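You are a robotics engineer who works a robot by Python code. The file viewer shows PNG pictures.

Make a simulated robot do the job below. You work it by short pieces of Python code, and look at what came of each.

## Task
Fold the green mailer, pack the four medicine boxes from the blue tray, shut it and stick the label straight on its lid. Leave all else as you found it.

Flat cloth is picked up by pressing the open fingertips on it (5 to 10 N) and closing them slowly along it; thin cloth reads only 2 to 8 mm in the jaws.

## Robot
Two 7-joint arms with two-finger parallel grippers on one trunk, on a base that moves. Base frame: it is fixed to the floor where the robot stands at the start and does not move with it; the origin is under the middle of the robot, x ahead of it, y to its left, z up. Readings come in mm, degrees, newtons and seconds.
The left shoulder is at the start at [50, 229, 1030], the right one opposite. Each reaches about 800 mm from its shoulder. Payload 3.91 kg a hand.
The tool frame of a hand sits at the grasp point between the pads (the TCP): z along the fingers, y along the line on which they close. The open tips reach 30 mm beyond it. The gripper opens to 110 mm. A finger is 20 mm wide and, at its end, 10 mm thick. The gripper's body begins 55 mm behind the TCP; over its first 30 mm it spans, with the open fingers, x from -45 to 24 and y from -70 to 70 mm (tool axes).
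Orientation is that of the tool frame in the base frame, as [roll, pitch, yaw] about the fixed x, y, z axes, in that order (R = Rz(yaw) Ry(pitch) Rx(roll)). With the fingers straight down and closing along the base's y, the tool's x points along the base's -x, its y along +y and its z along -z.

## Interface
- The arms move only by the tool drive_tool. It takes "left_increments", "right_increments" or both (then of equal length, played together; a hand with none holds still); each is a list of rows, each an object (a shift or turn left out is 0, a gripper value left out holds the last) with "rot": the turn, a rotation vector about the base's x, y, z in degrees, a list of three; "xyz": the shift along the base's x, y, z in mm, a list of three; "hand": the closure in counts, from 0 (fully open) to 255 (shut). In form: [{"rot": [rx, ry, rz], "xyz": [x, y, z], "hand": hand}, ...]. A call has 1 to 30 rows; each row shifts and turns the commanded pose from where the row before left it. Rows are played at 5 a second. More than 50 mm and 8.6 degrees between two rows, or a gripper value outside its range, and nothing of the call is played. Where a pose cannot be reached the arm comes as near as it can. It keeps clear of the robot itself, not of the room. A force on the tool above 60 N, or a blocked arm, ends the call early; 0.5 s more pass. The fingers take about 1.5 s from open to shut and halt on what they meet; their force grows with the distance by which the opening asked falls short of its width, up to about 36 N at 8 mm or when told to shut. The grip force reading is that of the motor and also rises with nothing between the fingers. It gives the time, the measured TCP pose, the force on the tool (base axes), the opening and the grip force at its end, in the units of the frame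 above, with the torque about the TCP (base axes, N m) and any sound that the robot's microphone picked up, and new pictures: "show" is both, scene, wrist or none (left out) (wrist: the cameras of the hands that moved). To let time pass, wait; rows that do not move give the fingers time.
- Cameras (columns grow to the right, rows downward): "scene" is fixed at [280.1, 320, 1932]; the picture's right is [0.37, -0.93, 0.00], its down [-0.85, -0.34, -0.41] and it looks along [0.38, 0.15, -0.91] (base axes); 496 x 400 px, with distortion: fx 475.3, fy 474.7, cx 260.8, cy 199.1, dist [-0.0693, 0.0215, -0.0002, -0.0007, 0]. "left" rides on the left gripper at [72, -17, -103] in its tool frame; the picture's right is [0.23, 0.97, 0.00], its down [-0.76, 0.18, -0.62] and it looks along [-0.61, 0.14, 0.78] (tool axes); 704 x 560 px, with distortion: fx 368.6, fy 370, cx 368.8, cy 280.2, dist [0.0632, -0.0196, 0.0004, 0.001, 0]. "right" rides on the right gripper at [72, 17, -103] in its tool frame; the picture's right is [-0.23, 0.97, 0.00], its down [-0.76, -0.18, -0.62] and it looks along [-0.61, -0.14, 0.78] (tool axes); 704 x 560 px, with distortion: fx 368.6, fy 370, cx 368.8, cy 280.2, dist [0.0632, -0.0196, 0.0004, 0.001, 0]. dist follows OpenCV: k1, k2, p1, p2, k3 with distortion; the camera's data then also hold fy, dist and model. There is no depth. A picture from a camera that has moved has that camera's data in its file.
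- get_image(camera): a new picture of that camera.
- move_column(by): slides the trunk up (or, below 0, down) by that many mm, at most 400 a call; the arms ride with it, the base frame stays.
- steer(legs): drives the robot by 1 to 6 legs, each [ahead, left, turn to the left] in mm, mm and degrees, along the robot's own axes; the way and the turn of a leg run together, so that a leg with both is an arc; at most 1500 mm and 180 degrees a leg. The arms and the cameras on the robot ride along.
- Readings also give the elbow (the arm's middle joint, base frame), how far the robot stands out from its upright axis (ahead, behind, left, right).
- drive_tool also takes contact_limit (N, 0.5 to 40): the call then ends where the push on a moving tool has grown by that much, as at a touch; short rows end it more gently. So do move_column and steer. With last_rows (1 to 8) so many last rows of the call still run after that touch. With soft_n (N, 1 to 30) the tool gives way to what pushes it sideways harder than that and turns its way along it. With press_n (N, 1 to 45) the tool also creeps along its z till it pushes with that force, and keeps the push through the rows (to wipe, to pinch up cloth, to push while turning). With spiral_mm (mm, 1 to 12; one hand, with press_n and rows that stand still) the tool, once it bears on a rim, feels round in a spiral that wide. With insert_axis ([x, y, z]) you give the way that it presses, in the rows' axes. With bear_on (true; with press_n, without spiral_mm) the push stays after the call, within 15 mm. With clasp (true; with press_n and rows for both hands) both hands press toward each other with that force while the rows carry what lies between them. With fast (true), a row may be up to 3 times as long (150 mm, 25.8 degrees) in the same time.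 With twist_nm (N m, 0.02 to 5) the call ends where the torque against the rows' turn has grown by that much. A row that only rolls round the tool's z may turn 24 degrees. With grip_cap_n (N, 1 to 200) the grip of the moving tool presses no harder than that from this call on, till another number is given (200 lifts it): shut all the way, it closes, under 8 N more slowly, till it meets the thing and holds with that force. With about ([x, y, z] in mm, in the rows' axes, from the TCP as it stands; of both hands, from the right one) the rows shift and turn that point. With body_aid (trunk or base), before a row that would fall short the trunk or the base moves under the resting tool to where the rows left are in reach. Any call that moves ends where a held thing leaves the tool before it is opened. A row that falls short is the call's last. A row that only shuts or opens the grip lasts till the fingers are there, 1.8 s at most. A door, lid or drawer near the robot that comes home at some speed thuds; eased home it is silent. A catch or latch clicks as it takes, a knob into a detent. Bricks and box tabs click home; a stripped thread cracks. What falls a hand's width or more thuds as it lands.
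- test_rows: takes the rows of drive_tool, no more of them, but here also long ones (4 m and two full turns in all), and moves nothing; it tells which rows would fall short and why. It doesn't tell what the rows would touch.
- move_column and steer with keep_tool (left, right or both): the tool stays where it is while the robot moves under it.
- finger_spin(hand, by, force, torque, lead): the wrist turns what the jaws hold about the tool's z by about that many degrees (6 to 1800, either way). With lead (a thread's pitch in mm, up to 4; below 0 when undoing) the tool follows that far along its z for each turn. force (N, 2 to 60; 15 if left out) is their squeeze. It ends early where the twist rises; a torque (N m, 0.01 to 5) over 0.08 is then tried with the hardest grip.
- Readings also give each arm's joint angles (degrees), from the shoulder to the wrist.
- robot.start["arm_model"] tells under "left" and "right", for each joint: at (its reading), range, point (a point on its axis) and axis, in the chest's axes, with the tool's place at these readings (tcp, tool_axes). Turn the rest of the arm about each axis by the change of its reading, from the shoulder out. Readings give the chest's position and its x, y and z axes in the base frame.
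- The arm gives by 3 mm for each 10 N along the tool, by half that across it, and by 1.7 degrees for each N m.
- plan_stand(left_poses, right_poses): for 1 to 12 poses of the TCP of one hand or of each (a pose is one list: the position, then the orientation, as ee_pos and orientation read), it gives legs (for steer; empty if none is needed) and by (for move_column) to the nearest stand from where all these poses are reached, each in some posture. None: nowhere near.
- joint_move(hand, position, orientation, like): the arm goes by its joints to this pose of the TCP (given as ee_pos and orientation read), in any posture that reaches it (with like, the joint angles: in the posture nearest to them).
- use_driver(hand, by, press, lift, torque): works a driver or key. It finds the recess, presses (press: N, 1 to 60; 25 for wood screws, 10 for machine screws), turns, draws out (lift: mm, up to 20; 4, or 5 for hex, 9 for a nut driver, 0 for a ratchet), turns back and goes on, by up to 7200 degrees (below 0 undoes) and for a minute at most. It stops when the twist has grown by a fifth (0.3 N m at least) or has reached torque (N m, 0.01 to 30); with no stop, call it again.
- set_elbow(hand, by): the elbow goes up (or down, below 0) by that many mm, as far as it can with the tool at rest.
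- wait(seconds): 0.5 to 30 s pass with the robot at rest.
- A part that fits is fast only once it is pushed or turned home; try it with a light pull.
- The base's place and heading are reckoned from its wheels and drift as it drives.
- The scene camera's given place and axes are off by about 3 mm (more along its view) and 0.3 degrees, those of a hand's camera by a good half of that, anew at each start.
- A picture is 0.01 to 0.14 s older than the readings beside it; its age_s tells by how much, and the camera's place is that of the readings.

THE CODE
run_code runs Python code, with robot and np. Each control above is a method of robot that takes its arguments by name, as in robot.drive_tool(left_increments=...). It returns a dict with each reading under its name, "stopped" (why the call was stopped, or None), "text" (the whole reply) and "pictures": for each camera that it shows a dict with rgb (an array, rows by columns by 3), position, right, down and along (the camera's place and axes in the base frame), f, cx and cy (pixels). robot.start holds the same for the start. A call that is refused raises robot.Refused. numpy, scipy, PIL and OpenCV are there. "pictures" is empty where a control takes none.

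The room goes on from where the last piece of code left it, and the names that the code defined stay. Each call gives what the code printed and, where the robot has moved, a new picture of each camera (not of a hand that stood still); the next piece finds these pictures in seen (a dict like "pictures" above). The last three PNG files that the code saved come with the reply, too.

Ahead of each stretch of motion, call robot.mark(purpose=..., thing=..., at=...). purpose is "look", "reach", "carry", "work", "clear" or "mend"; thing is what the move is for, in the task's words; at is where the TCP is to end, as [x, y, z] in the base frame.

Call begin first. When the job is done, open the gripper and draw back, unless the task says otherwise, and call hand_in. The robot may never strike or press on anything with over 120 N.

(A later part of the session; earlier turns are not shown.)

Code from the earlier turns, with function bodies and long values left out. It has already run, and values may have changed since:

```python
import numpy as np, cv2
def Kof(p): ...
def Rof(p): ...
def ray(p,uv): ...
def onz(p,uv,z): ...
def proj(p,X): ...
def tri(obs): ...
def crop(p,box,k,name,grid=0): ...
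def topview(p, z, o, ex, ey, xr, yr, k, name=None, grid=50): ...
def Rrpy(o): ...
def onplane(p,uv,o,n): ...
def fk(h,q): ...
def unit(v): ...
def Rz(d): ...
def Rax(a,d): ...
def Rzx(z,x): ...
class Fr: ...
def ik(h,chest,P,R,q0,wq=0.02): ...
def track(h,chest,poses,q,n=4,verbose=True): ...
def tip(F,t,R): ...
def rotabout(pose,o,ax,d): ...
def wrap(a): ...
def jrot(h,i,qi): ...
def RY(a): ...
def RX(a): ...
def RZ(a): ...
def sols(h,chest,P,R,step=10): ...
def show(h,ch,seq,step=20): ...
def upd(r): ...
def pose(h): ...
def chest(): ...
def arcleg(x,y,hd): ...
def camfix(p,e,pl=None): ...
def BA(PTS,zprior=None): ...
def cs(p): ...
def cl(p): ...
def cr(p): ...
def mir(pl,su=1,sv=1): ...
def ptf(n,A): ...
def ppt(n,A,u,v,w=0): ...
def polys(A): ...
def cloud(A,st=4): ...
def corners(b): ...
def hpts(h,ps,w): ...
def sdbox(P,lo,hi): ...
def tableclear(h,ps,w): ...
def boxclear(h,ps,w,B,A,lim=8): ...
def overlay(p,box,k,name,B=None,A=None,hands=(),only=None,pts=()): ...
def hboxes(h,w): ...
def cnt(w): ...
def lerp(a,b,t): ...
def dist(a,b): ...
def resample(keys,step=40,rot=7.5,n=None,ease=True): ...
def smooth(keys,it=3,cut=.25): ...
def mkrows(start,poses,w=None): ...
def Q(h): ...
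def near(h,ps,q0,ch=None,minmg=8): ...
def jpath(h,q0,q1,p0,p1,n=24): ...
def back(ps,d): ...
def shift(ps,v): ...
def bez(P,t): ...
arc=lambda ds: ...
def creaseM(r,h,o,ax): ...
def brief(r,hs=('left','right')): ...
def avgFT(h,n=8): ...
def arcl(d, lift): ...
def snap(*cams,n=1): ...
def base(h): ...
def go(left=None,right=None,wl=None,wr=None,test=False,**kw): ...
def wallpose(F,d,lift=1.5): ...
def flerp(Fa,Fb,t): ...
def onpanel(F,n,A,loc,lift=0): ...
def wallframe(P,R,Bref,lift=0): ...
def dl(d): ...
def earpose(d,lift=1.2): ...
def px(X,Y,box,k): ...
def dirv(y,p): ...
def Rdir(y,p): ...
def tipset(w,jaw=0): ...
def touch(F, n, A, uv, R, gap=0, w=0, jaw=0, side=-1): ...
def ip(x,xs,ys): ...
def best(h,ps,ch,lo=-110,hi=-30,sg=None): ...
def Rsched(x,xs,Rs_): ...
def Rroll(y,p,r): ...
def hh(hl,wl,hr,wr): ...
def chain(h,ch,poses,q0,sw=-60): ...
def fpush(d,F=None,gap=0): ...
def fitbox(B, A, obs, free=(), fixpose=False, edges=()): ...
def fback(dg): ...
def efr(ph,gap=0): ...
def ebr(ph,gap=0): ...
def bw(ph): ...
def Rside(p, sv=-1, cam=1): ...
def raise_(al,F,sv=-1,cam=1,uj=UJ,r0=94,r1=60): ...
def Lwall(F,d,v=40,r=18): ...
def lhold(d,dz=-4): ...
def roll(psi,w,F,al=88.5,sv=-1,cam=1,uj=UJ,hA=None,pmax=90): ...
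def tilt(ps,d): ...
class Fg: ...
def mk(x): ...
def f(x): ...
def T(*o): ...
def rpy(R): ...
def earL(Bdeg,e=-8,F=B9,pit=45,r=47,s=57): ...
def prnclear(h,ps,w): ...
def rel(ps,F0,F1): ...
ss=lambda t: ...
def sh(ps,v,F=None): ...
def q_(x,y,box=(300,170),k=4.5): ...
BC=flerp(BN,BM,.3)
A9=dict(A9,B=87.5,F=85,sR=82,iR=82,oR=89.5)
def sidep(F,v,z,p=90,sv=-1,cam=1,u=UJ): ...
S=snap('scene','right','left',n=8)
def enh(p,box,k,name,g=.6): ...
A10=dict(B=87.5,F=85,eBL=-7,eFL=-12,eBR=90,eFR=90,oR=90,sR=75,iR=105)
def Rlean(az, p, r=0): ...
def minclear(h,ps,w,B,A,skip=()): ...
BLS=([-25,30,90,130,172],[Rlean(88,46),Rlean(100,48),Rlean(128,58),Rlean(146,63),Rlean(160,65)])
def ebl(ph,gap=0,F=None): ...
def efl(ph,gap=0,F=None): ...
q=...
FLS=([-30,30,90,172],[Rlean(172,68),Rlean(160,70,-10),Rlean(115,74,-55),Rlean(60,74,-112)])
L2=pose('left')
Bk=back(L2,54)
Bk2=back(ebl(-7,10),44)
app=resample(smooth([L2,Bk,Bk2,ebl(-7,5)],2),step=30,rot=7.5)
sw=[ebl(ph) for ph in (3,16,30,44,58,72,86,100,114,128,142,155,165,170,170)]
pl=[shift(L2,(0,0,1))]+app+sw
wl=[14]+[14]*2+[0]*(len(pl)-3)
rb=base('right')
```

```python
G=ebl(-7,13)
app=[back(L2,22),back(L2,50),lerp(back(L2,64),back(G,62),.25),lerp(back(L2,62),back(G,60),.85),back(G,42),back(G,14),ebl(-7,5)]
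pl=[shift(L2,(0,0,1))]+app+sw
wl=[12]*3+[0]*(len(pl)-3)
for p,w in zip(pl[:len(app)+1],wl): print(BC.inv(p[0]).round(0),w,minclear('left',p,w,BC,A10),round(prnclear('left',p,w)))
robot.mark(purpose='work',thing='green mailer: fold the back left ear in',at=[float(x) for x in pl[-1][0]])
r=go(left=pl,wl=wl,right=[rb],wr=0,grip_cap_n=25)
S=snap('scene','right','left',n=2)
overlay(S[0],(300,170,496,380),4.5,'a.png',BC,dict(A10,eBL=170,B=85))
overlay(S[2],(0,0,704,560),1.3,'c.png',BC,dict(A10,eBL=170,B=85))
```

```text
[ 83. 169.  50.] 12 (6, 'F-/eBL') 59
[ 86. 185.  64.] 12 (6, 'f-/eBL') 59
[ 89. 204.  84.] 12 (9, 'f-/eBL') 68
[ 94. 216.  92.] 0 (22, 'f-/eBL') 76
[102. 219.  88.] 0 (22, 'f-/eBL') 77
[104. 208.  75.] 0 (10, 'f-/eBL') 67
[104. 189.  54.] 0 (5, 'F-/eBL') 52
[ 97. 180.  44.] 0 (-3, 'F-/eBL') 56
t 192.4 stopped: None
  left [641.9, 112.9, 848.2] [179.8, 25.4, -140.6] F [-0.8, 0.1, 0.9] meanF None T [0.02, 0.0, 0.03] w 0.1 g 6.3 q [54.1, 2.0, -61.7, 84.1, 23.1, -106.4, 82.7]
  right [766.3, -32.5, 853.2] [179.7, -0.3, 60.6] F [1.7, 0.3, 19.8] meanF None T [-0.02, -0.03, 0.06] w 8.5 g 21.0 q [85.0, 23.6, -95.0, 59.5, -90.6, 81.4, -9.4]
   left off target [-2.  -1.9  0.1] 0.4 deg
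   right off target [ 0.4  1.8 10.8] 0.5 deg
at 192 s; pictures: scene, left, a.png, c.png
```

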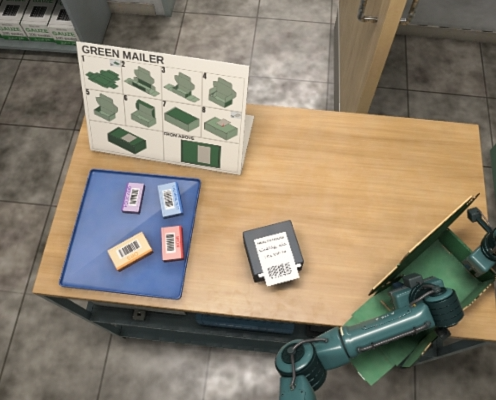

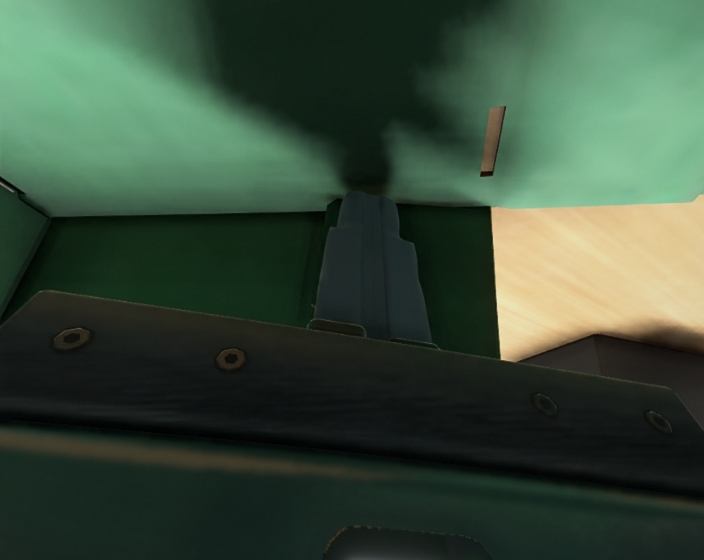

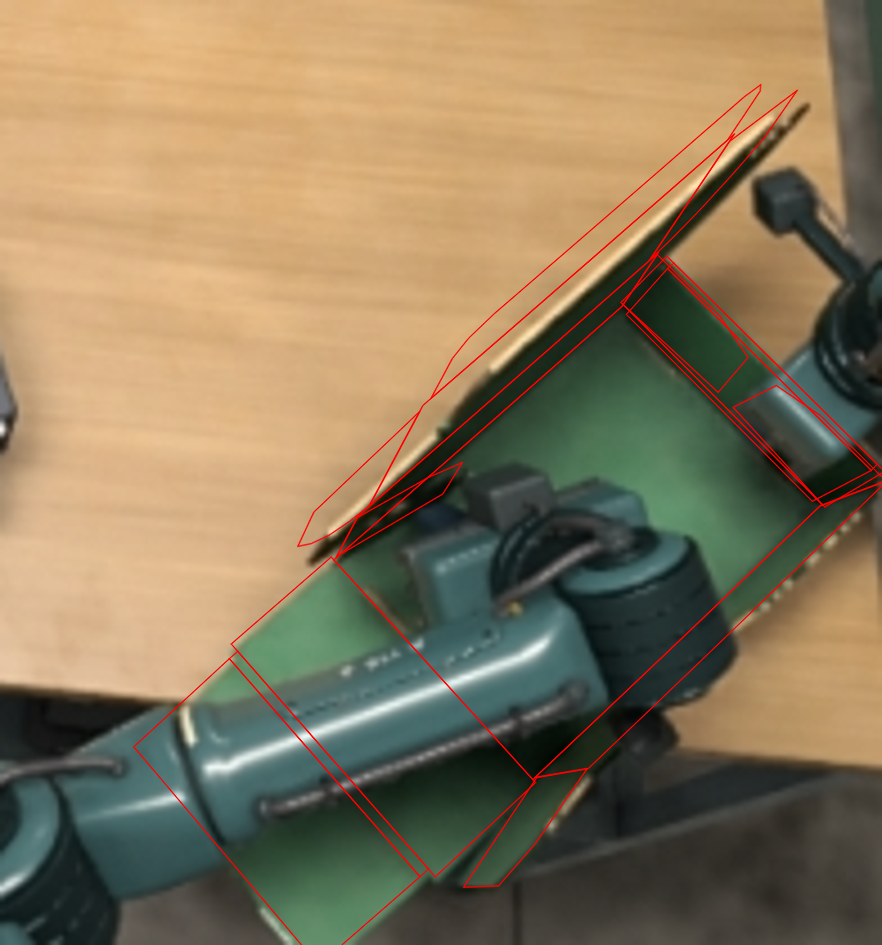

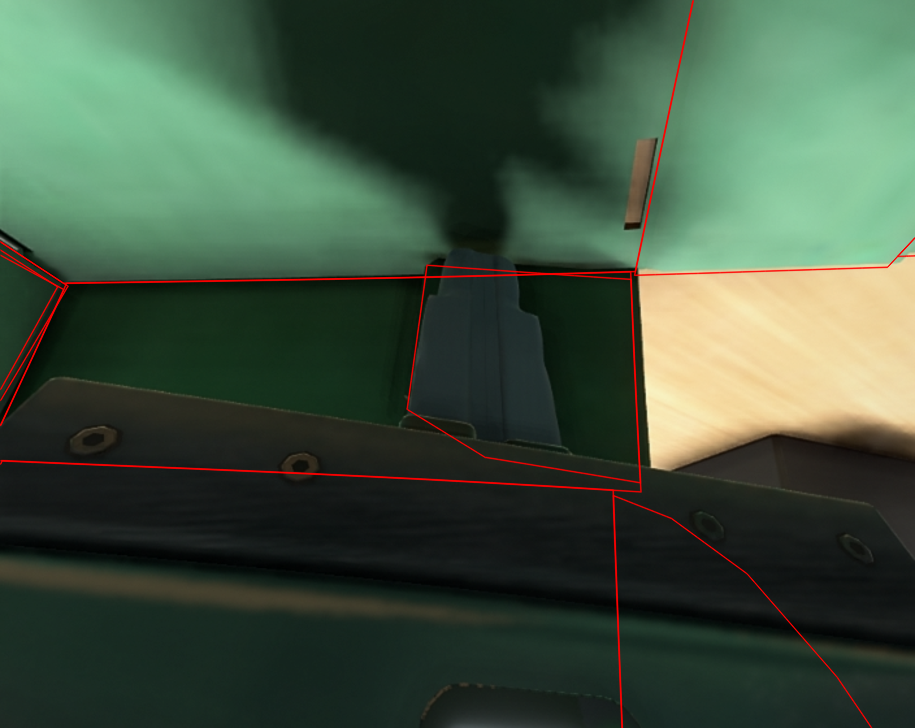

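```python
S=snap('left',n=6);enh(S,(0,160,70,240),12,'a.png',.6)
e1=sh(ebl(170),(4,0,0),BC);F0=efl(-12,9)
Ra=lerp(e1,F0,.25)[1];Rb=lerp(e1,F0,.7)[1]
keys=[e1,(BC.p((5,78,58)),Ra),(BC.p((-35,105,122)),lerp(e1,F0,.5)[1]),(BC.p((-112,160,128)),lerp(e1,F0,.9)[1]),back(F0,30),F0]
tr=resample(smooth(keys,2),step=44,rot=8)
sw=[efl(ph) for ph in (0,15,31,47,63,79,95,111,127,143,157,168,174,174)]
pl=[e1]+tr+sw;print(len(pl),max(dist(a,b)[1] for a,b in zip(pl,pl[1:])))
A11=dict(A10,eBL=88);q=np.array(Q('left'))
for p in tr: q=near('left',p,q);print(BC.inv(p[0]).round(0),minclear('left',p,0,BC,A11),hh(p,0,pose('right'),9),q.round(0))
for ph in (0,47,95,143,174): p=efl(ph);q=near('left',p,q);print(ph,BC.inv(p[0]).round(0),minclear('left',p,0,BC,dict(A11,eFL=ph),('eFL',)),minclear('left',p,0,BC,dict(A11,eFL=ph,F=ip(ph,[0,90,160],[88,86,84]))),hh(p,0,pose('right'),9),q.round(0))
go(left=pl,wl=0,test=True)
```

```text
23 3.791486240448001
[29. 73. 52.] (20, 'f-/base') 75 [  59.    3.  -68.   86.   31. -106.   91.]
[-3. 85. 74.] (22, 'F+/eBL') 85 [  70.    4.  -80.   90.   47. -106.  106.]
[-26.  99. 104.] (28, 'f+/eBL') 100 [  80.    4.  -86.   95.   59. -105.  116.]
[-56. 120. 122.] (30, 'f-/F') 122 [  85.    3.  -88.  101.   66. -106.  126.]
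[-90. 144. 125.] (25, 'f-/eFL') 152 [  89.    1.  -91.  105.   73. -105.  137.]
[-118.  161.  105.] (17, 'f+/eFL') 178 [  87.   -2.  -94.  108.   73. -105.  144.]
[-123.  161.   65.] (12, 'f+/eFL') 180 [  80.   -3.  -96.  106.   66. -105.  145.]
[-117.  159.   46.] (8, 'f+/eFL') 176 [  78.   -2.  -98.  105.   63. -103.  144.]
0 [-97. 165.  46.] (19, 'f+/oL') (2, 'f+/eFL') 174 [  78.    3.  -97.  108.   62. -102.  142.]
47 [-55. 161.  49.] (15, 'f+/oL') (0, 'f-/eFL') 166 [ 78.  12. -95. 111.  60. -94. 134.]
95 [-27. 125.  51.] (17, 'f+/oL') (0, 'f-/eFL') 136 [ 78.  18. -92. 105.  64. -81. 125.]
143 [-33.  87.  52.] (19, 'f+/base') (1, 'f-/eFL') 97 [ 79.  14. -91.  94.  73. -74. 118.]
174 [-55.  70.  49.] (6, 'f-/F') (1, 'f-/eFL') 80 [ 79.  11. -91.  90.  78. -70. 117.]
23 rows; every row is in reach
at 192 s; pictures: scene, a.png
```

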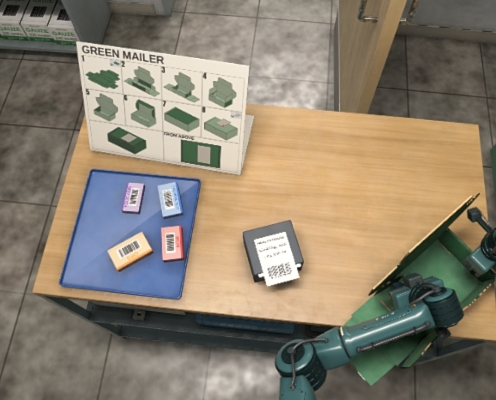

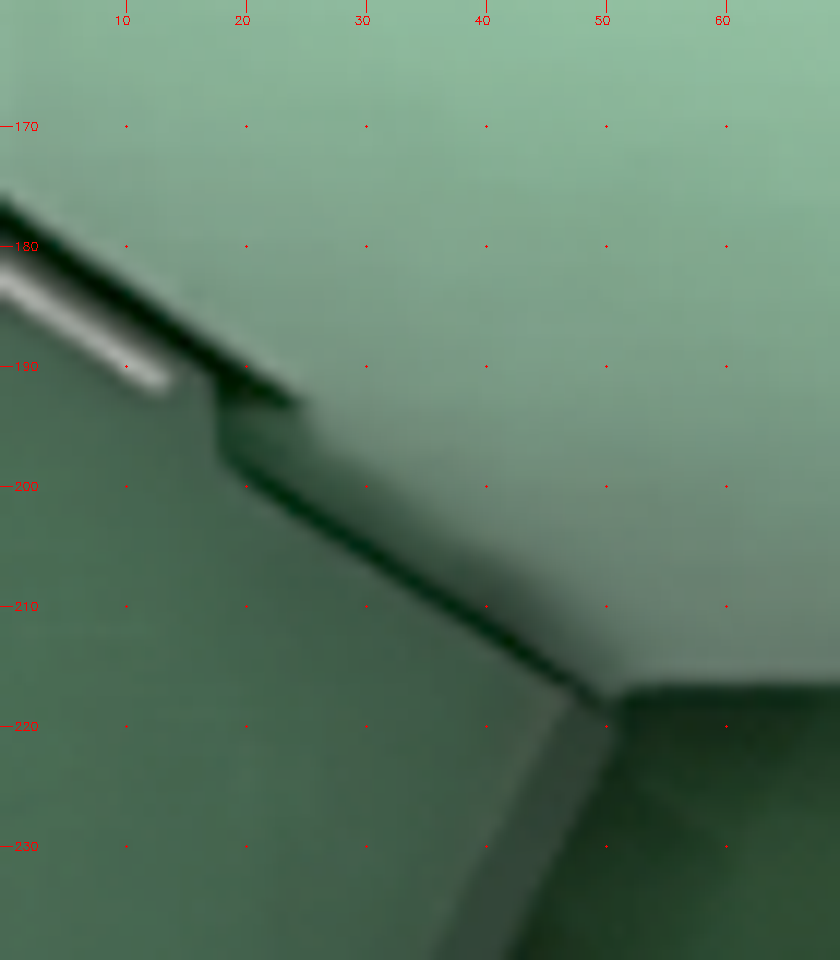

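```python
robot.mark(purpose='work',thing='green mailer: fold the front left ear in',at=[float(x) for x in pl[-1][0]])
r=go(left=pl,wl=0);print(r['right_wrist_force'],r['right_opening'],r['right_ee_pos'])
S=snap('scene','right','left',n=2)
overlay(S[0],(300,170,496,380),4.5,'a.png',BC,dict(A10,eBL=86,eFL=170))
overlay(S[2],(0,0,704,560),1.3,'c.png',BC,dict(A10,eBL=86,eFL=170))
overlay(S[1],(0,0,704,560),1.3,'b.png',BC,dict(A10,eBL=86,eFL=170))
```

```text
t 197.1 stopped: None
  left [595.1, 31.3, 849.0] [-165.2, -5.9, -128.7] F [-0.1, 2.5, -0.2] meanF None T [0.03, 0.03, 0.03] w 0.1 g 5.7 q [75.8, 11.1, -87.8, 89.1, 75.4, -73.5, 114.9]
   left off target [ 1.2  1.7 -0.7] 0.3 deg
[0.8, -1.0, 19.7] 8.5 [766.3, -32.5, 853.1]
at 197 s; pictures: scene, left, a.png, c.png, b.png
```

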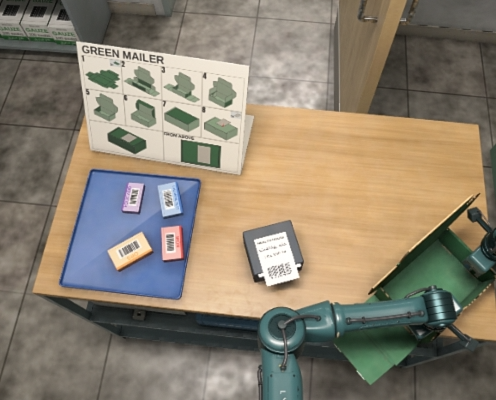

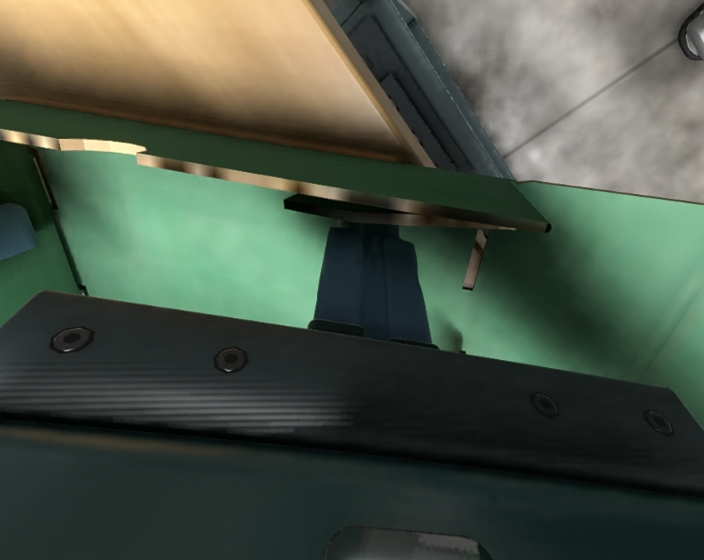

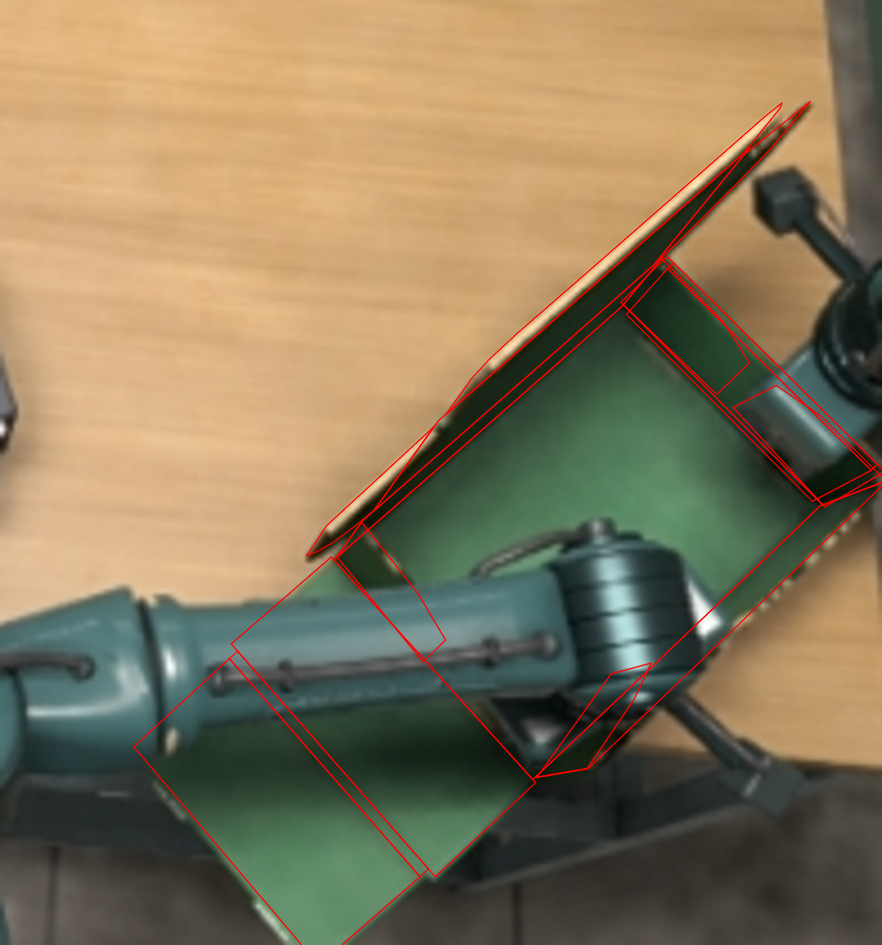

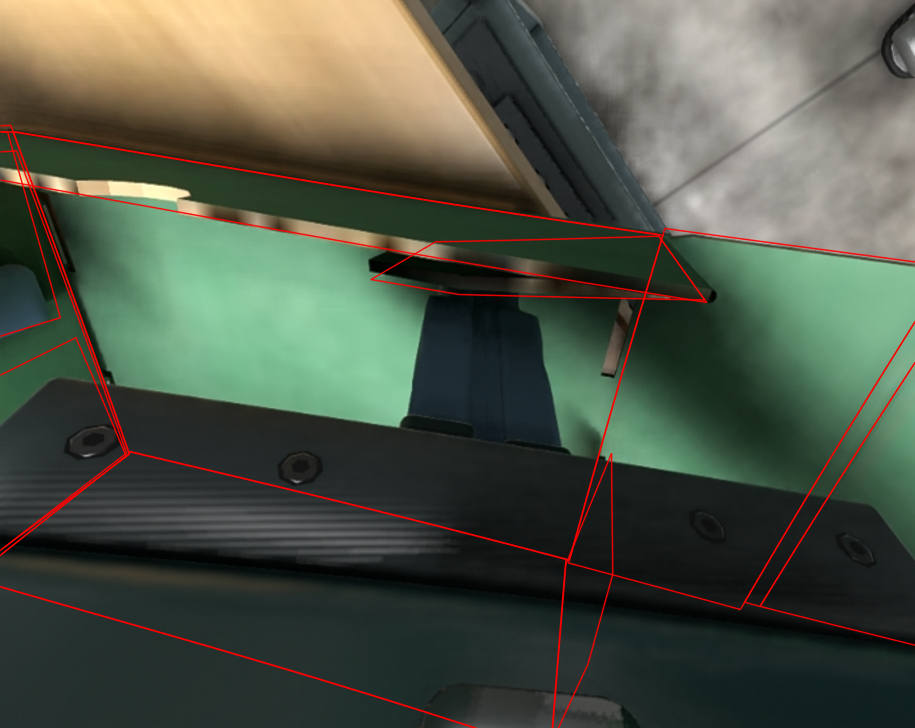

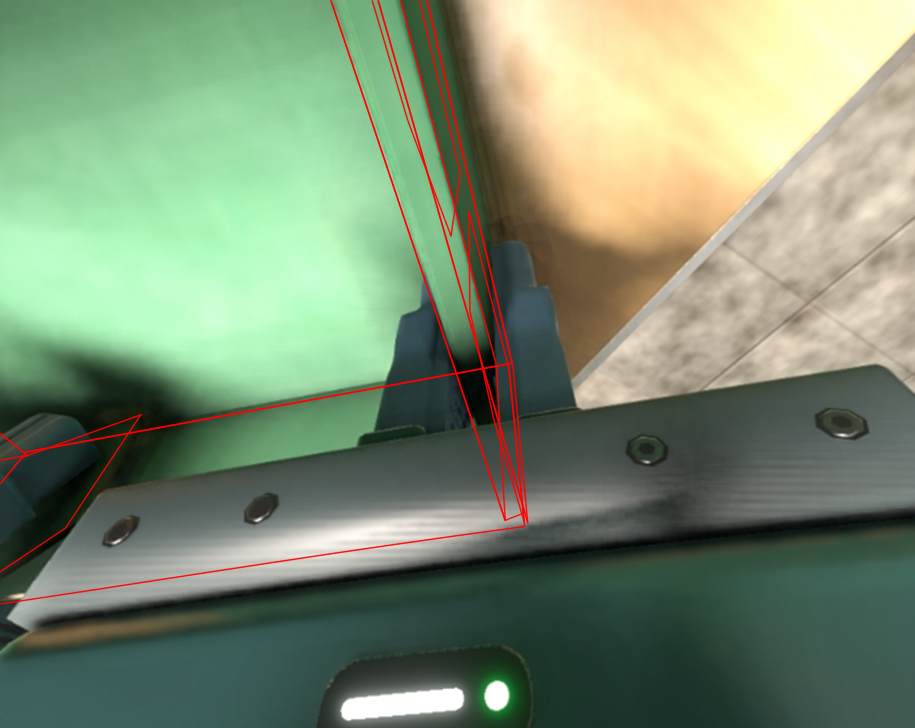

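```python
UL=8;CL=-1
A12=dict(A10,eBL=87,eFL=88)
def curl(al,psi,p,w,d=41,gap=0,F=None):
    A={'oL':al,'sL':psi/2,'iL':psi/2};R=Rside(p,1,CL);up=Rside(p-90,1,CL)[:,2];jB=int(np.sign(R[:,1]@up))
    return touch(F or BC,'iL',A,(UL,193+d),R,gap,w,jB),A
RS=[(60,68),(75,63),(90,57.5),(108,51),(126,42),(140,33.5),(150,27.5),(158,22.5),(165,18)]
for a,w in RS:
    o=roll(a,w,BC,al=88.5 if a<130 else 89.5,sv=1,cam=CL,uj=UL);print(a,w,BC.inv(o[0][0]).round(0),round(o[1]),np.round(o[2],1))
PP=40
C0=curl(0,0,PP,66,d=43,gap=37)[0]
cur=[C0]+[curl(a,s,PP,66)[0] for a,s in ((3,0),(15,5),(28,12),(41,20),(54,30),(66,40),(77,50))]
L2=pose('left')
keys=[L2,(BC.p((-18,78,66)),lerp(L2,C0,.04)[1]),(BC.p((-12,120,135)),lerp(L2,C0,.2)[1]),(BC.p((0,260,125)),lerp(L2,C0,.7)[1]),back(C0,62),C0]
tr=resample(smooth(keys,2),step=46,rot=8)
q=np.array(Q('left'));ws=list(np.interp(range(len(tr)),[0,4,len(tr)-3],[0,0,66]))
for p,w in zip(tr,ws): q=near('left',p,q);print(BC.inv(p[0]).round(0),round(w),minclear('left',p,w,BC,A12),round(tableclear('left',p,w)),round(prnclear('left',p,w)),q.round(0))
print()
for p,(a,s) in zip(cur[1:],((3,0),(15,5),(28,12),(41,20),(54,30),(66,40),(77,50))):
    q=near('left',p,q);print(BC.inv(p[0]).round(0),minclear('left',p,66,BC,dict(A12,oL=a,sL=s/2,iL=s/2),('iL',)),round(tableclear('left',p,66)),round(prnclear('left',p,66)),q.round(0))
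rl=[roll(a,w,BC,al=88.5 if a<130 else 89.5,sv=1,cam=CL,uj=UL)[0] for a,w in RS]
for p,(a,w) in zip(rl,RS):
    q=near('left',p,q);print(BC.inv(p[0]).round(0),minclear('left',p,w,BC,dict(A12,oL=89,sL=a/2,iL=a/2),('iL','oL','sL','eBL','eFL')),hh(p,w,pose('right'),9),q.round(0))
```

```text
60 68 [  8. 118.  98.] 39 [ 0. -0. -0. 47.]
75 63 [  8. 113.  95.] 49 [ 0.  -0.  -0.  45.5]
90 57.5 [  8. 108.  92.] 59 [-0.   0.  -0.  44.4]
108 51 [  8. 104.  85.] 69 [-0.  -0.  -0.  43.5]
126 42 [  8. 103.  79.] 77 [ 0.  -0.   0.  41.7]
140 33.5 [  8. 103.  75.] 83 [-0.  -0.  -0.  39.4]
150 27.5 [  8. 104.  72.] 85 [-0.  -0.  -0.  38.4]
158 22.5 [  8. 106.  71.] 87 [-0.  -0.  -0.  37.6]
165 18 [  8. 108.  70.] 87 [ 0.   0.   0.  36.6]
[-33.  74.  58.] 0 (18, 'F+/eFL') 26 212 [ 76.  14. -86.  90.  76. -74. 113.]
[-16.  94.  92.] 0 (16, 'f+/eFL') 60 197 [ 78.  20. -83.  98.  76. -75. 115.]
[-12. 124. 123.] 0 (25, 'f+/eFL') 90 193 [ 80.  27. -81. 109.  75. -75. 120.]
[ -8. 167. 131.] 0 (41, 'bump/dL') 99 186 [ 78.  37. -80. 122.  70. -73. 125.]
[ -4. 211. 128.] 0 (61, 'bump/dL') 101 186 [ 73.  47. -78. 133.  63. -69. 128.]
Traceback (most recent call last):
  File "code106", line 17, in <module>
    for p,w in zip(tr,ws): q=near('left',p,q);print(BC.inv(p[0]).round(0),round(w),minclear('left',p,w,BC,A12),round(tableclear('left',p,w)),round(prnclear('left',p,w)),q.round(0))
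                                                                                                                                                                         ^^^^^^^
AttributeError: 'NoneType' object has no attribute 'round'
at 197 s; pictures: none, as the robot has not moved
```

```python
def curl(al,psi,p,w,d=41,gap=0,yw=0,u=None,F=None):
    A={'oL':al,'sL':psi/2,'iL':psi/2};R0=Rside(p,1,CL);up=Rside(p-90,1,CL)[:,2];jB=int(np.sign(R0[:,1]@up))
    return touch(F or BC,'iL',A,(UL if u is None else u,193+d),Rz(-yw)@R0,gap,w,jB)
CS=((2,0,25),(14,5,25),(27,12,25),(40,20,23),(53,30,19),(65,40,13),(77,50,6))
C0=curl(0,0,PP,66,d=43,gap=38,yw=25,u=0)
cur=[lerp(C0,curl(2,0,PP,66,yw=25,u=0),.45)]+[curl(a,s,PP,66,yw=y,u=UL*(1-y/25)) for a,s,y in CS]
keys=[L2,(BC.p((-18,78,66)),lerp(L2,C0,.04)[1]),(BC.p((-10,125,138)),lerp(L2,C0,.15)[1]),(BC.p((22,250,95)),lerp(L2,C0,.6)[1]),back(C0,66),C0]
tr=resample(smooth(keys,2),step=46,rot=8)
def nq(h,p,q):
    x=near(h,p,q,minmg=4);return q if x is None else x,('' if x is not None else 'NONE')
q=np.array(Q('left'));ws=list(np.interp(range(len(tr)),[0,4,len(tr)-3],[0,0,66]))
for p,w in zip(tr,ws): q,m=nq('left',p,q);print(BC.inv(p[0]).round(0),round(w),minclear('left',p,w,BC,A12),round(tableclear('left',p,w)),round(prnclear('left',p,w)),q.round(0),m)
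print()
for p,(a,s,y) in zip(cur,((0,0,0),)+CS):
    q,m=nq('left',p,q);print(BC.inv(p[0]).round(0),minclear('left',p,66,BC,dict(A12,oL=a,sL=s/2,iL=s/2),('iL',)),round(tableclear('left',p,66)),round(prnclear('left',p,66)),q.round(0),m)
rl=[roll(a,w,BC,al=88.5 if a<130 else 89.5,sv=1,cam=CL,uj=UL)[0] for a,w in RS]
for p,(a,w) in zip(rl,RS):
    q,m=nq('left',p,q);print(BC.inv(p[0]).round(0),minclear('left',p,w,BC,dict(A12,oL=89,sL=a/2,iL=a/2),('iL','oL','sL','eBL','eFL')),hh(p,w,pose('right'),9),q.round(0),m)
go(left=tr+cur+rl[:1],wl=ws+[66]*(len(cur)+1),test=True)
```

```text
[-34.  74.  58.] 0 (18, 'F+/eFL') 25 212 [ 76.  14. -86.  90.  76. -74. 113.] 
[-16.  93.  89.] 0 (15, 'f+/eFL') 57 196 [ 78.  20. -83.  96.  78. -75. 112.] 
[-10. 121. 120.] 0 (23, 'f+/eFL') 87 189 [ 80.  26. -81. 105.  80. -76. 113.] 
[ -1. 161. 123.] 0 (28, 'bump/dL') 91 171 [ 78.  36. -80. 115.  79. -72. 111.] 
[  9. 200. 112.] 0 (32, 'bump/dL') 82 154 [ 73.  46. -78. 124.  76. -66. 107.] 
[ 19. 236.  92.] 16 (55, 'f+/iL') 67 145 [ 71.  57. -83. 130.  74. -54. 101.] 
[ 27. 268.  65.] 33 (24, 'f+/iL') 58 142 [ 67.  66. -88. 132.  72. -42.  92.] 
[ 33. 293.  32.] 50 (26, 'f+/iL') 57 143 [ 60.  72. -90. 131.  73. -31.  79.] 
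[ 36. 309.  -6.] 66 (0, 'f-/iL') 56 146 [ 52.  73. -91. 126.  79. -21.  63.] 
[ 26. 293. -41.] 66 (2, 'F-/iL') 47 147 [ 50.  67. -95. 120.  74. -15.  65.] 
[ 20. 278. -54.] 66 (2, 'F-/iL') 39 147 [ 44.  63. -88. 118.  69. -17.  68.] 

[ 20. 277. -36.] (29, 'bump/iL') 43 147 [ 47.  65. -89. 121.  69. -19.  71.] 
[ 20. 276. -12.] (33, 'f-/sL') 44 147 [ 51.  66. -90. 124.  69. -21.  74.] 
[ 20. 274.  16.] (34, 'f-/sL') 50 146 [ 57.  68. -92. 127.  70. -23.  77.] 
[ 20. 263.  46.] (36, 'f-/sL') 52 142 [ 66.  68. -96. 130.  72. -25.  81.] 
[ 19. 243.  74.] (37, 'f-/sL') 46 139 [ 65.  65. -88. 131.  69. -31.  89.] 
[ 17. 215.  94.] (36, 'f-/sL') 48 137 [ 64.  60. -82. 130.  62. -37. 100.] 
[ 14. 185. 103.] (36, 'f-/sL') 51 142 [ 62.  53. -78. 129.  53. -44. 113.] 
[ 11. 154. 102.] (23, 'f+/oL') 50 150 [ 60.  45. -76. 126.  43. -52. 124.] 
[  8. 118.  98.] (27, 'bump/dL') 121 [ 58.  37. -74. 121.  35. -58. 131.] 
[  8. 113.  95.] (27, 'bump/dL') 116 [ 62.  32. -74. 117.  45. -67. 127.] 
[  8. 108.  92.] (26, 'bump/dL') 115 [ 66.  27. -74. 110.  54. -75. 124.] 
[  8. 104.  85.] (27, 'bump/dL') 119 [ 68.  22. -74. 103.  61. -83. 121.] 
[  8. 103.  79.] (27, 'bump/dL') 114 [ 70.  18. -75.  96.  66. -89. 119.] 
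[  8. 103.  75.] (27, 'bump/dL') 108 [ 71.  15. -75.  92.  68. -93. 117.] 
[  8. 104.  72.] (27, 'bump/dL') 107 [ 71.  14. -75.  90.  69. -95. 117.] 
[  8. 106.  71.] (26, 'bump/dL') 106 [ 71.  13. -75.  88.  70. -97. 116.] 
[  8. 108.  70.] (26, 'bump/dL') 109 [ 71.  13. -75.  89.  70. -97. 117.] 
20 rows; every row is in reach
at 197 s; pictures: scene
```

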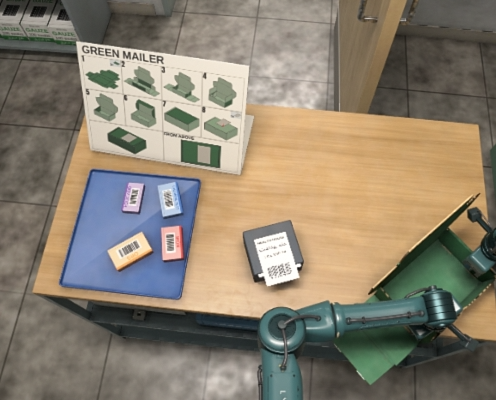

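```python
C0=curl(0,0,PP,66,d=45,gap=50,yw=25,u=0)
keys=[L2,(BC.p((-18,78,66)),lerp(L2,C0,.04)[1]),(BC.p((-10,125,138)),lerp(L2,C0,.15)[1]),(BC.p((22,262,92)),lerp(L2,C0,.62)[1]),sh(back(C0,56),(3,12,-6),BC),C0]
tr=resample(smooth(keys,2),step=46,rot=8)
ws=list(np.interp(range(len(tr)),[0,4,len(tr)-3],[0,0,66]))
cl_=[minclear('left',lerp(a,b,t),w,BC,A12)[0] for a,b,w in zip(tr,tr[1:],ws[1:]) for t in (.5,1)];print(cl_,[round(tableclear('left',p,66)) for p in tr])
if min(cl_)>=9 and go(left=tr,wl=ws,test=True):
    robot.mark(purpose='reach',thing='green mailer: under the left side panel',at=[float(x) for x in C0[0]])
    r=go(left=tr,wl=ws)
    S=snap('scene','right','left',n=2)
    overlay(S[0],(300,170,496,400),4.2,'a.png',BC,A12)
    overlay(S[2],(0,0,704,560),1.3,'c.png',BC,A12)
```

```text
[13, 14, 9, 26, 28, 29, 30, 39, 55, 51, 30, 20, 22, 14, 2, 10, 11, 17, 15, 13] [17, 49, 78, 77, 71, 64, 63, 57, 60, 47, 40]
at 197 s; pictures: none, as the robot has not moved
```

```python
keys=[L2,(BC.p((-18,76,68)),lerp(L2,C0,.04)[1]),(BC.p((-11,120,140)),lerp(L2,C0,.15)[1]),(BC.p((24,278,92)),lerp(L2,C0,.62)[1]),sh(back(C0,50),(6,26,-10),BC),C0]
tr=resample(smooth(keys,2),step=46,rot=8)
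ws=list(np.interp(range(len(tr)),[0,4,len(tr)-2],[0,0,66]))
cl_=[minclear('left',lerp(a,b,t),w,BC,A12)[0] for a,b,w in zip(tr,tr[1:],ws[1:]) for t in (.5,1)];print(cl_,[round(tableclear('left',p,66)) for p in tr])
if min(cl_)>=9 and go(left=tr,wl=ws,test=True):
    robot.mark(purpose='reach',thing='green mailer: under the left side panel',at=[float(x) for x in C0[0]])
    r=go(left=tr,wl=ws)
    S=snap('scene','right','left',n=2)
    overlay(S[0],(300,170,496,400),4.2,'a.png',BC,A12)
    overlay(S[2],(0,0,704,560),1.3,'c.png',BC,A12)
```

```text
[16, 18, 11, 23, 29, 29, 29, 33, 46, 63, 50, 39, 28, 28, 20, 13, 14, 30, 20, 20, 16, 13] [18, 49, 78, 80, 75, 71, 70, 68, 62, 64, 48, 40]
12 rows; every row is in reach
t 200.1 stopped: None
  left [447.5, 197.1, 733.7] [-130.1, 0.2, -145.0] F [-0.7, 0.4, 0.6] meanF None T [0.0, -0.03, -0.01] w 65.9 g 0.0 q [44.7, 62.6, -91.5, 115.9, 69.7, -15.1, 66.5]
   left off target [-1.  -0.7 -0.2] 0.4 deg
at 200 s; pictures: scene, left, a.png, c.png
```

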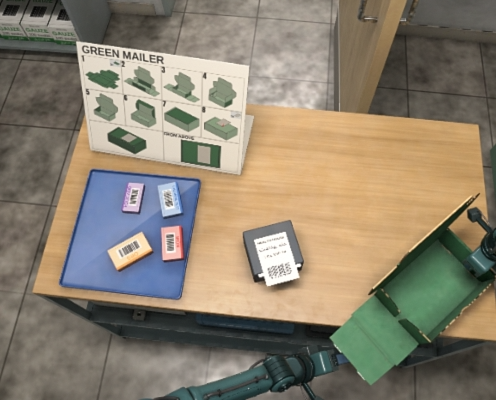

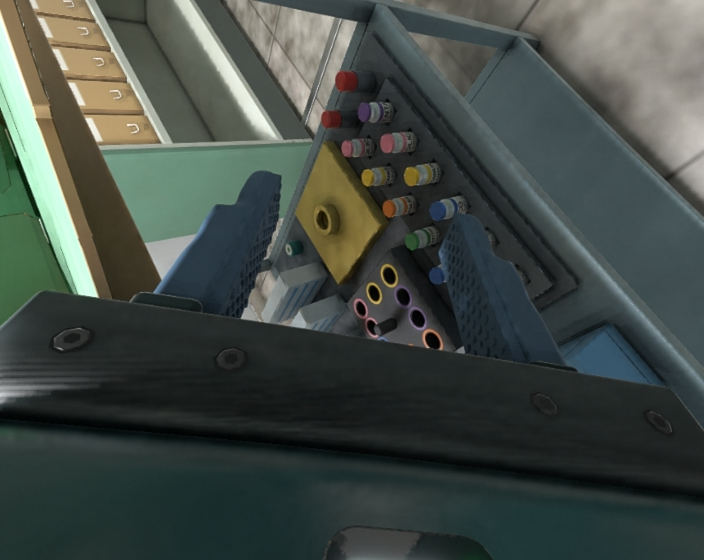

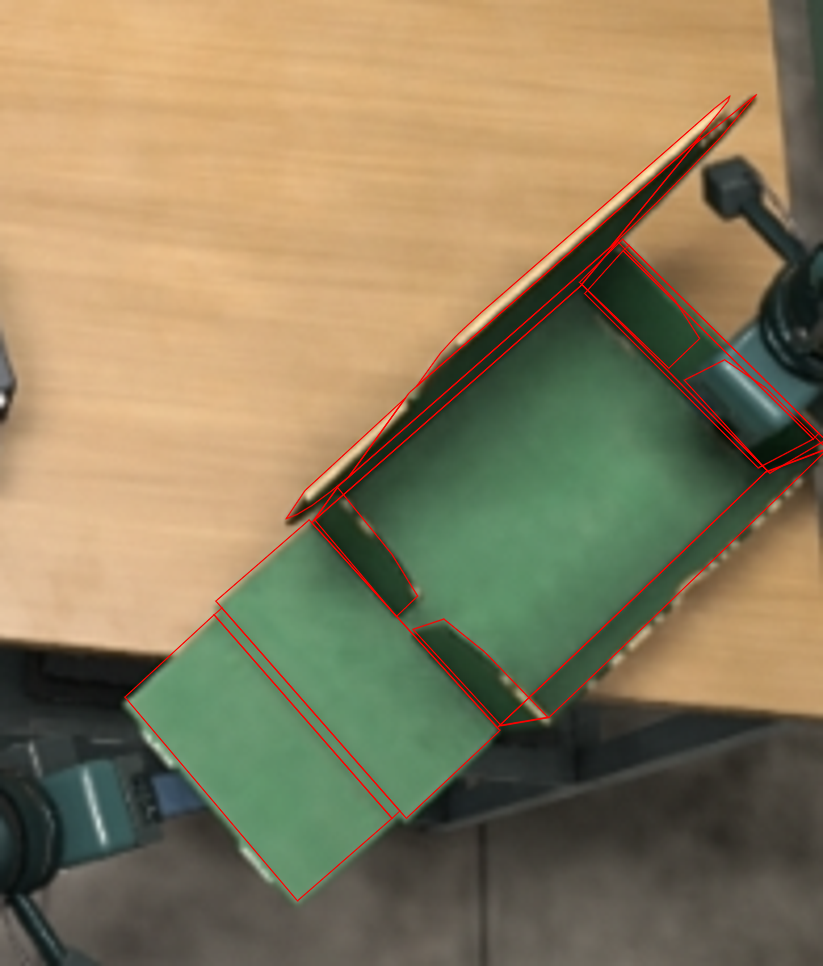

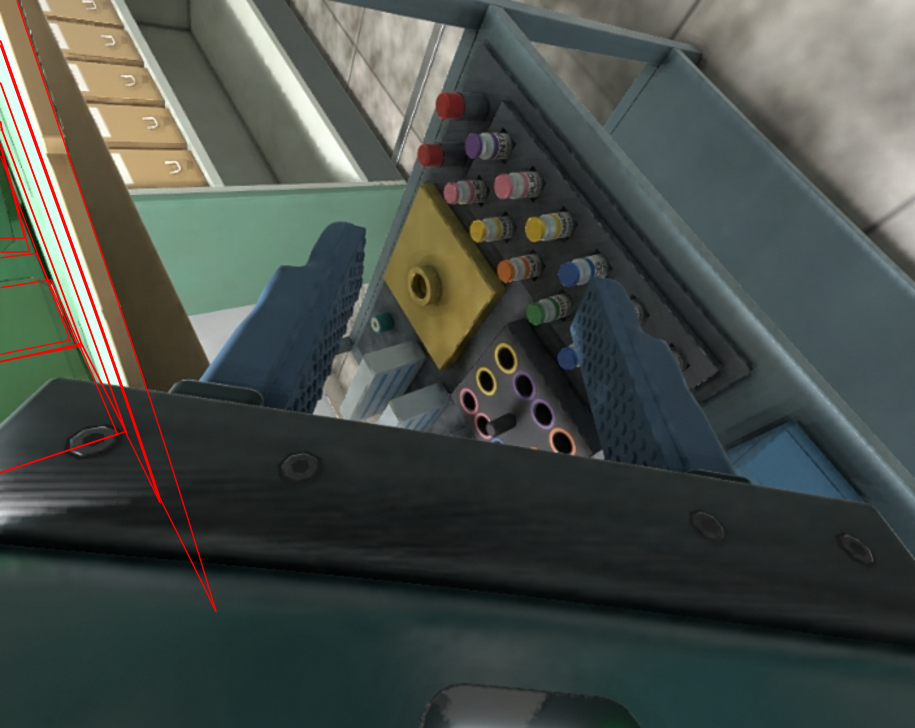

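```python
cur=[lerp(C0,curl(2,0,PP,66,yw=25,u=0),k) for k in (.3,.65)]+[curl(a,s,PP,66,yw=y,u=UL*(1-y/25)) for a,s,y in CS]
pl=cur+[rl[0],lerp(rl[0],rl[1],.7),lerp(rl[1],rl[2],.4),rl[2]]
wl=[66]*len(cur)+[68,64.5,61,57.5]
print([tuple(round(x,1) for x in dist(a,b)) for a,b in zip([C0]+pl,pl)])
if go(left=pl,wl=wl,test=True):
    robot.mark(purpose='work',thing='green mailer: raise the left side wall and fold its inner wall over',at=[float(x) for x in pl[-1][0]])
    r=go(left=pl,wl=wl);print(r['right_wrist_force'],r['right_opening'],r['right_ee_pos'])
    S=snap('scene','right','left',n=2);A13=dict(A12,oL=88.5,sL=45,iL=45,eBL=90,eFL=90)
    overlay(S[0],(300,170,496,400),4.2,'a.png',BC,A13)
    overlay(S[2],(0,0,704,560),1.3,'c.png',BC,A13)
```

```text
[(np.float64(16.3), np.float64(0.0)), (np.float64(19.0), np.float64(0.0)), (np.float64(19.0), np.float64(0.0)), (np.float64(28.0), np.float64(0.0)), (np.float64(32.3), np.float64(0.0)), (np.float64(33.8), np.float64(2.0)), (np.float64(35.1), np.float64(4.0)), (np.float64(31.6), np.float64(6.0)), (np.float64(31.6), np.float64(7.0)), (np.float64(35.6), np.float64(6.0)), (np.float64(4.5), np.float64(6.8)), (np.float64(4.3), np.float64(6.8)), (np.float64(3.6), np.float64(5.9))]
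13 rows; every row is in reach
t 203.0 stopped: None
  left [592.2, 103.8, 892.9] [-148.5, 0.0, -119.3] F [-4.7, 3.1, 2.2] meanF None T [0.07, 0.05, -0.05] w 58.6 g 1.5 q [66.9, 27.9, -75.1, 110.8, 54.3, -74.2, 125.0]
   left off target [-0.3  1.3  0.7] 0.5 deg
[2.4, -1.1, 18.3] 8.5 [766.5, -32.7, 853.0]
at 203 s; pictures: scene, left, a.png, c.png
```

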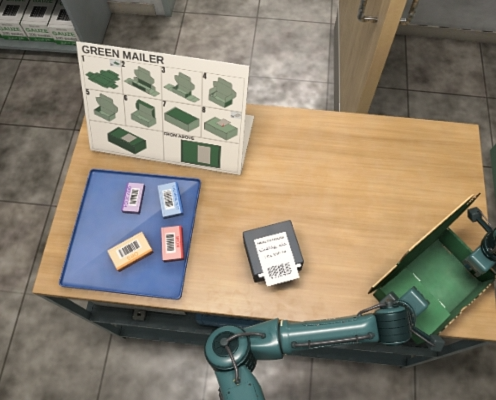

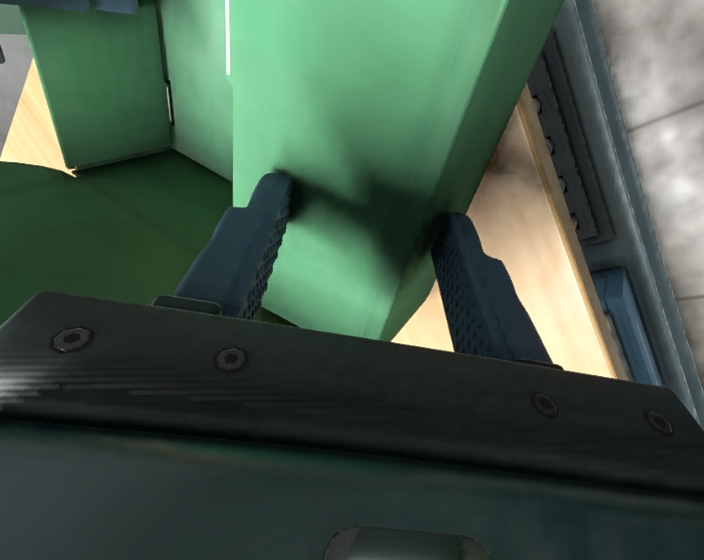

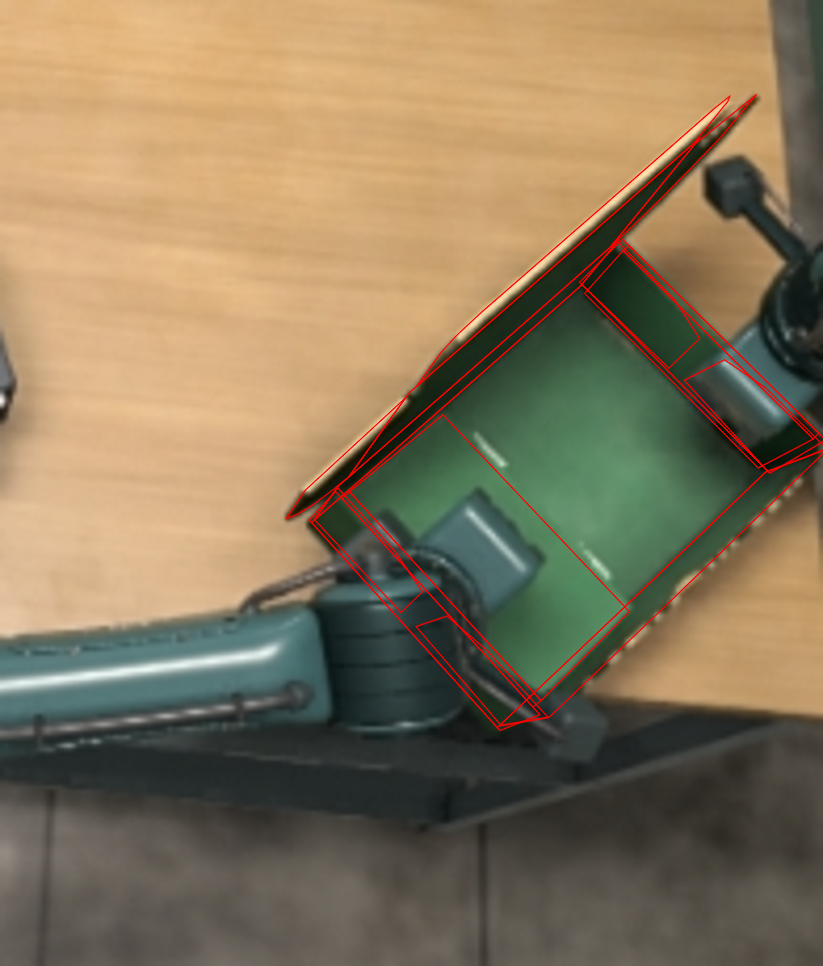

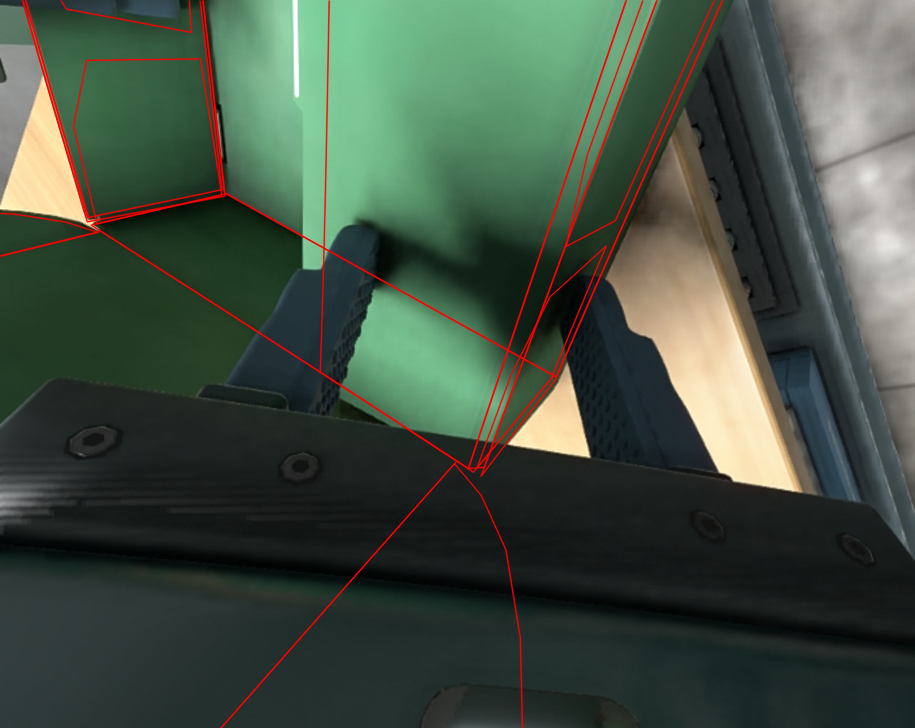

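```python
RS2=[(99,54.5),(110,50),(122,44),(134,37),(145,30.5),(155,24.5),(165,18)]
pl=[roll(a,w,BC,al=88.8 if a<130 else 89.5,sv=1,cam=CL,uj=UL)[0] for a,w in RS2]+[sidep(BC,109.3,66,88.5,1,CL,UL)]*2
wl=[w for a,w in RS2]+[14,14]
robot.mark(purpose='work',thing='green mailer: roll the left inner wall down over the ears',at=[float(x) for x in pl[-1][0]])
r=go(left=pl,wl=wl,grip_cap_n=14);print(r['right_wrist_force'],r['right_opening'],r['right_ee_pos'])
S=snap('scene','right','left',n=2);A13=dict(A12,oL=89.5,sL=85,iL=85,eBL=90,eFL=90)
overlay(S[0],(340,180,496,370),5,'a.png',BC,A13)
overlay(S[2],(0,0,704,560),1.3,'c.png',BC,A13)
```

```text
t 205.3 stopped: None
  left [590.6, 104.0, 865.9] [-178.6, -0.4, -119.7] F [-2.0, 1.2, 2.2] meanF None T [0.02, 0.07, 0.01] w 19.8 g 3.9 q [73.4, 13.8, -79.3, 87.6, 73.3, -94.2, 116.8]
   left off target [-0.4  0.7 -0.5] 0.4 deg
[2.8, -0.6, 18.2] 8.5 [766.5, -32.7, 853.0]
at 205 s; pictures: scene, left, a.png, c.png
```

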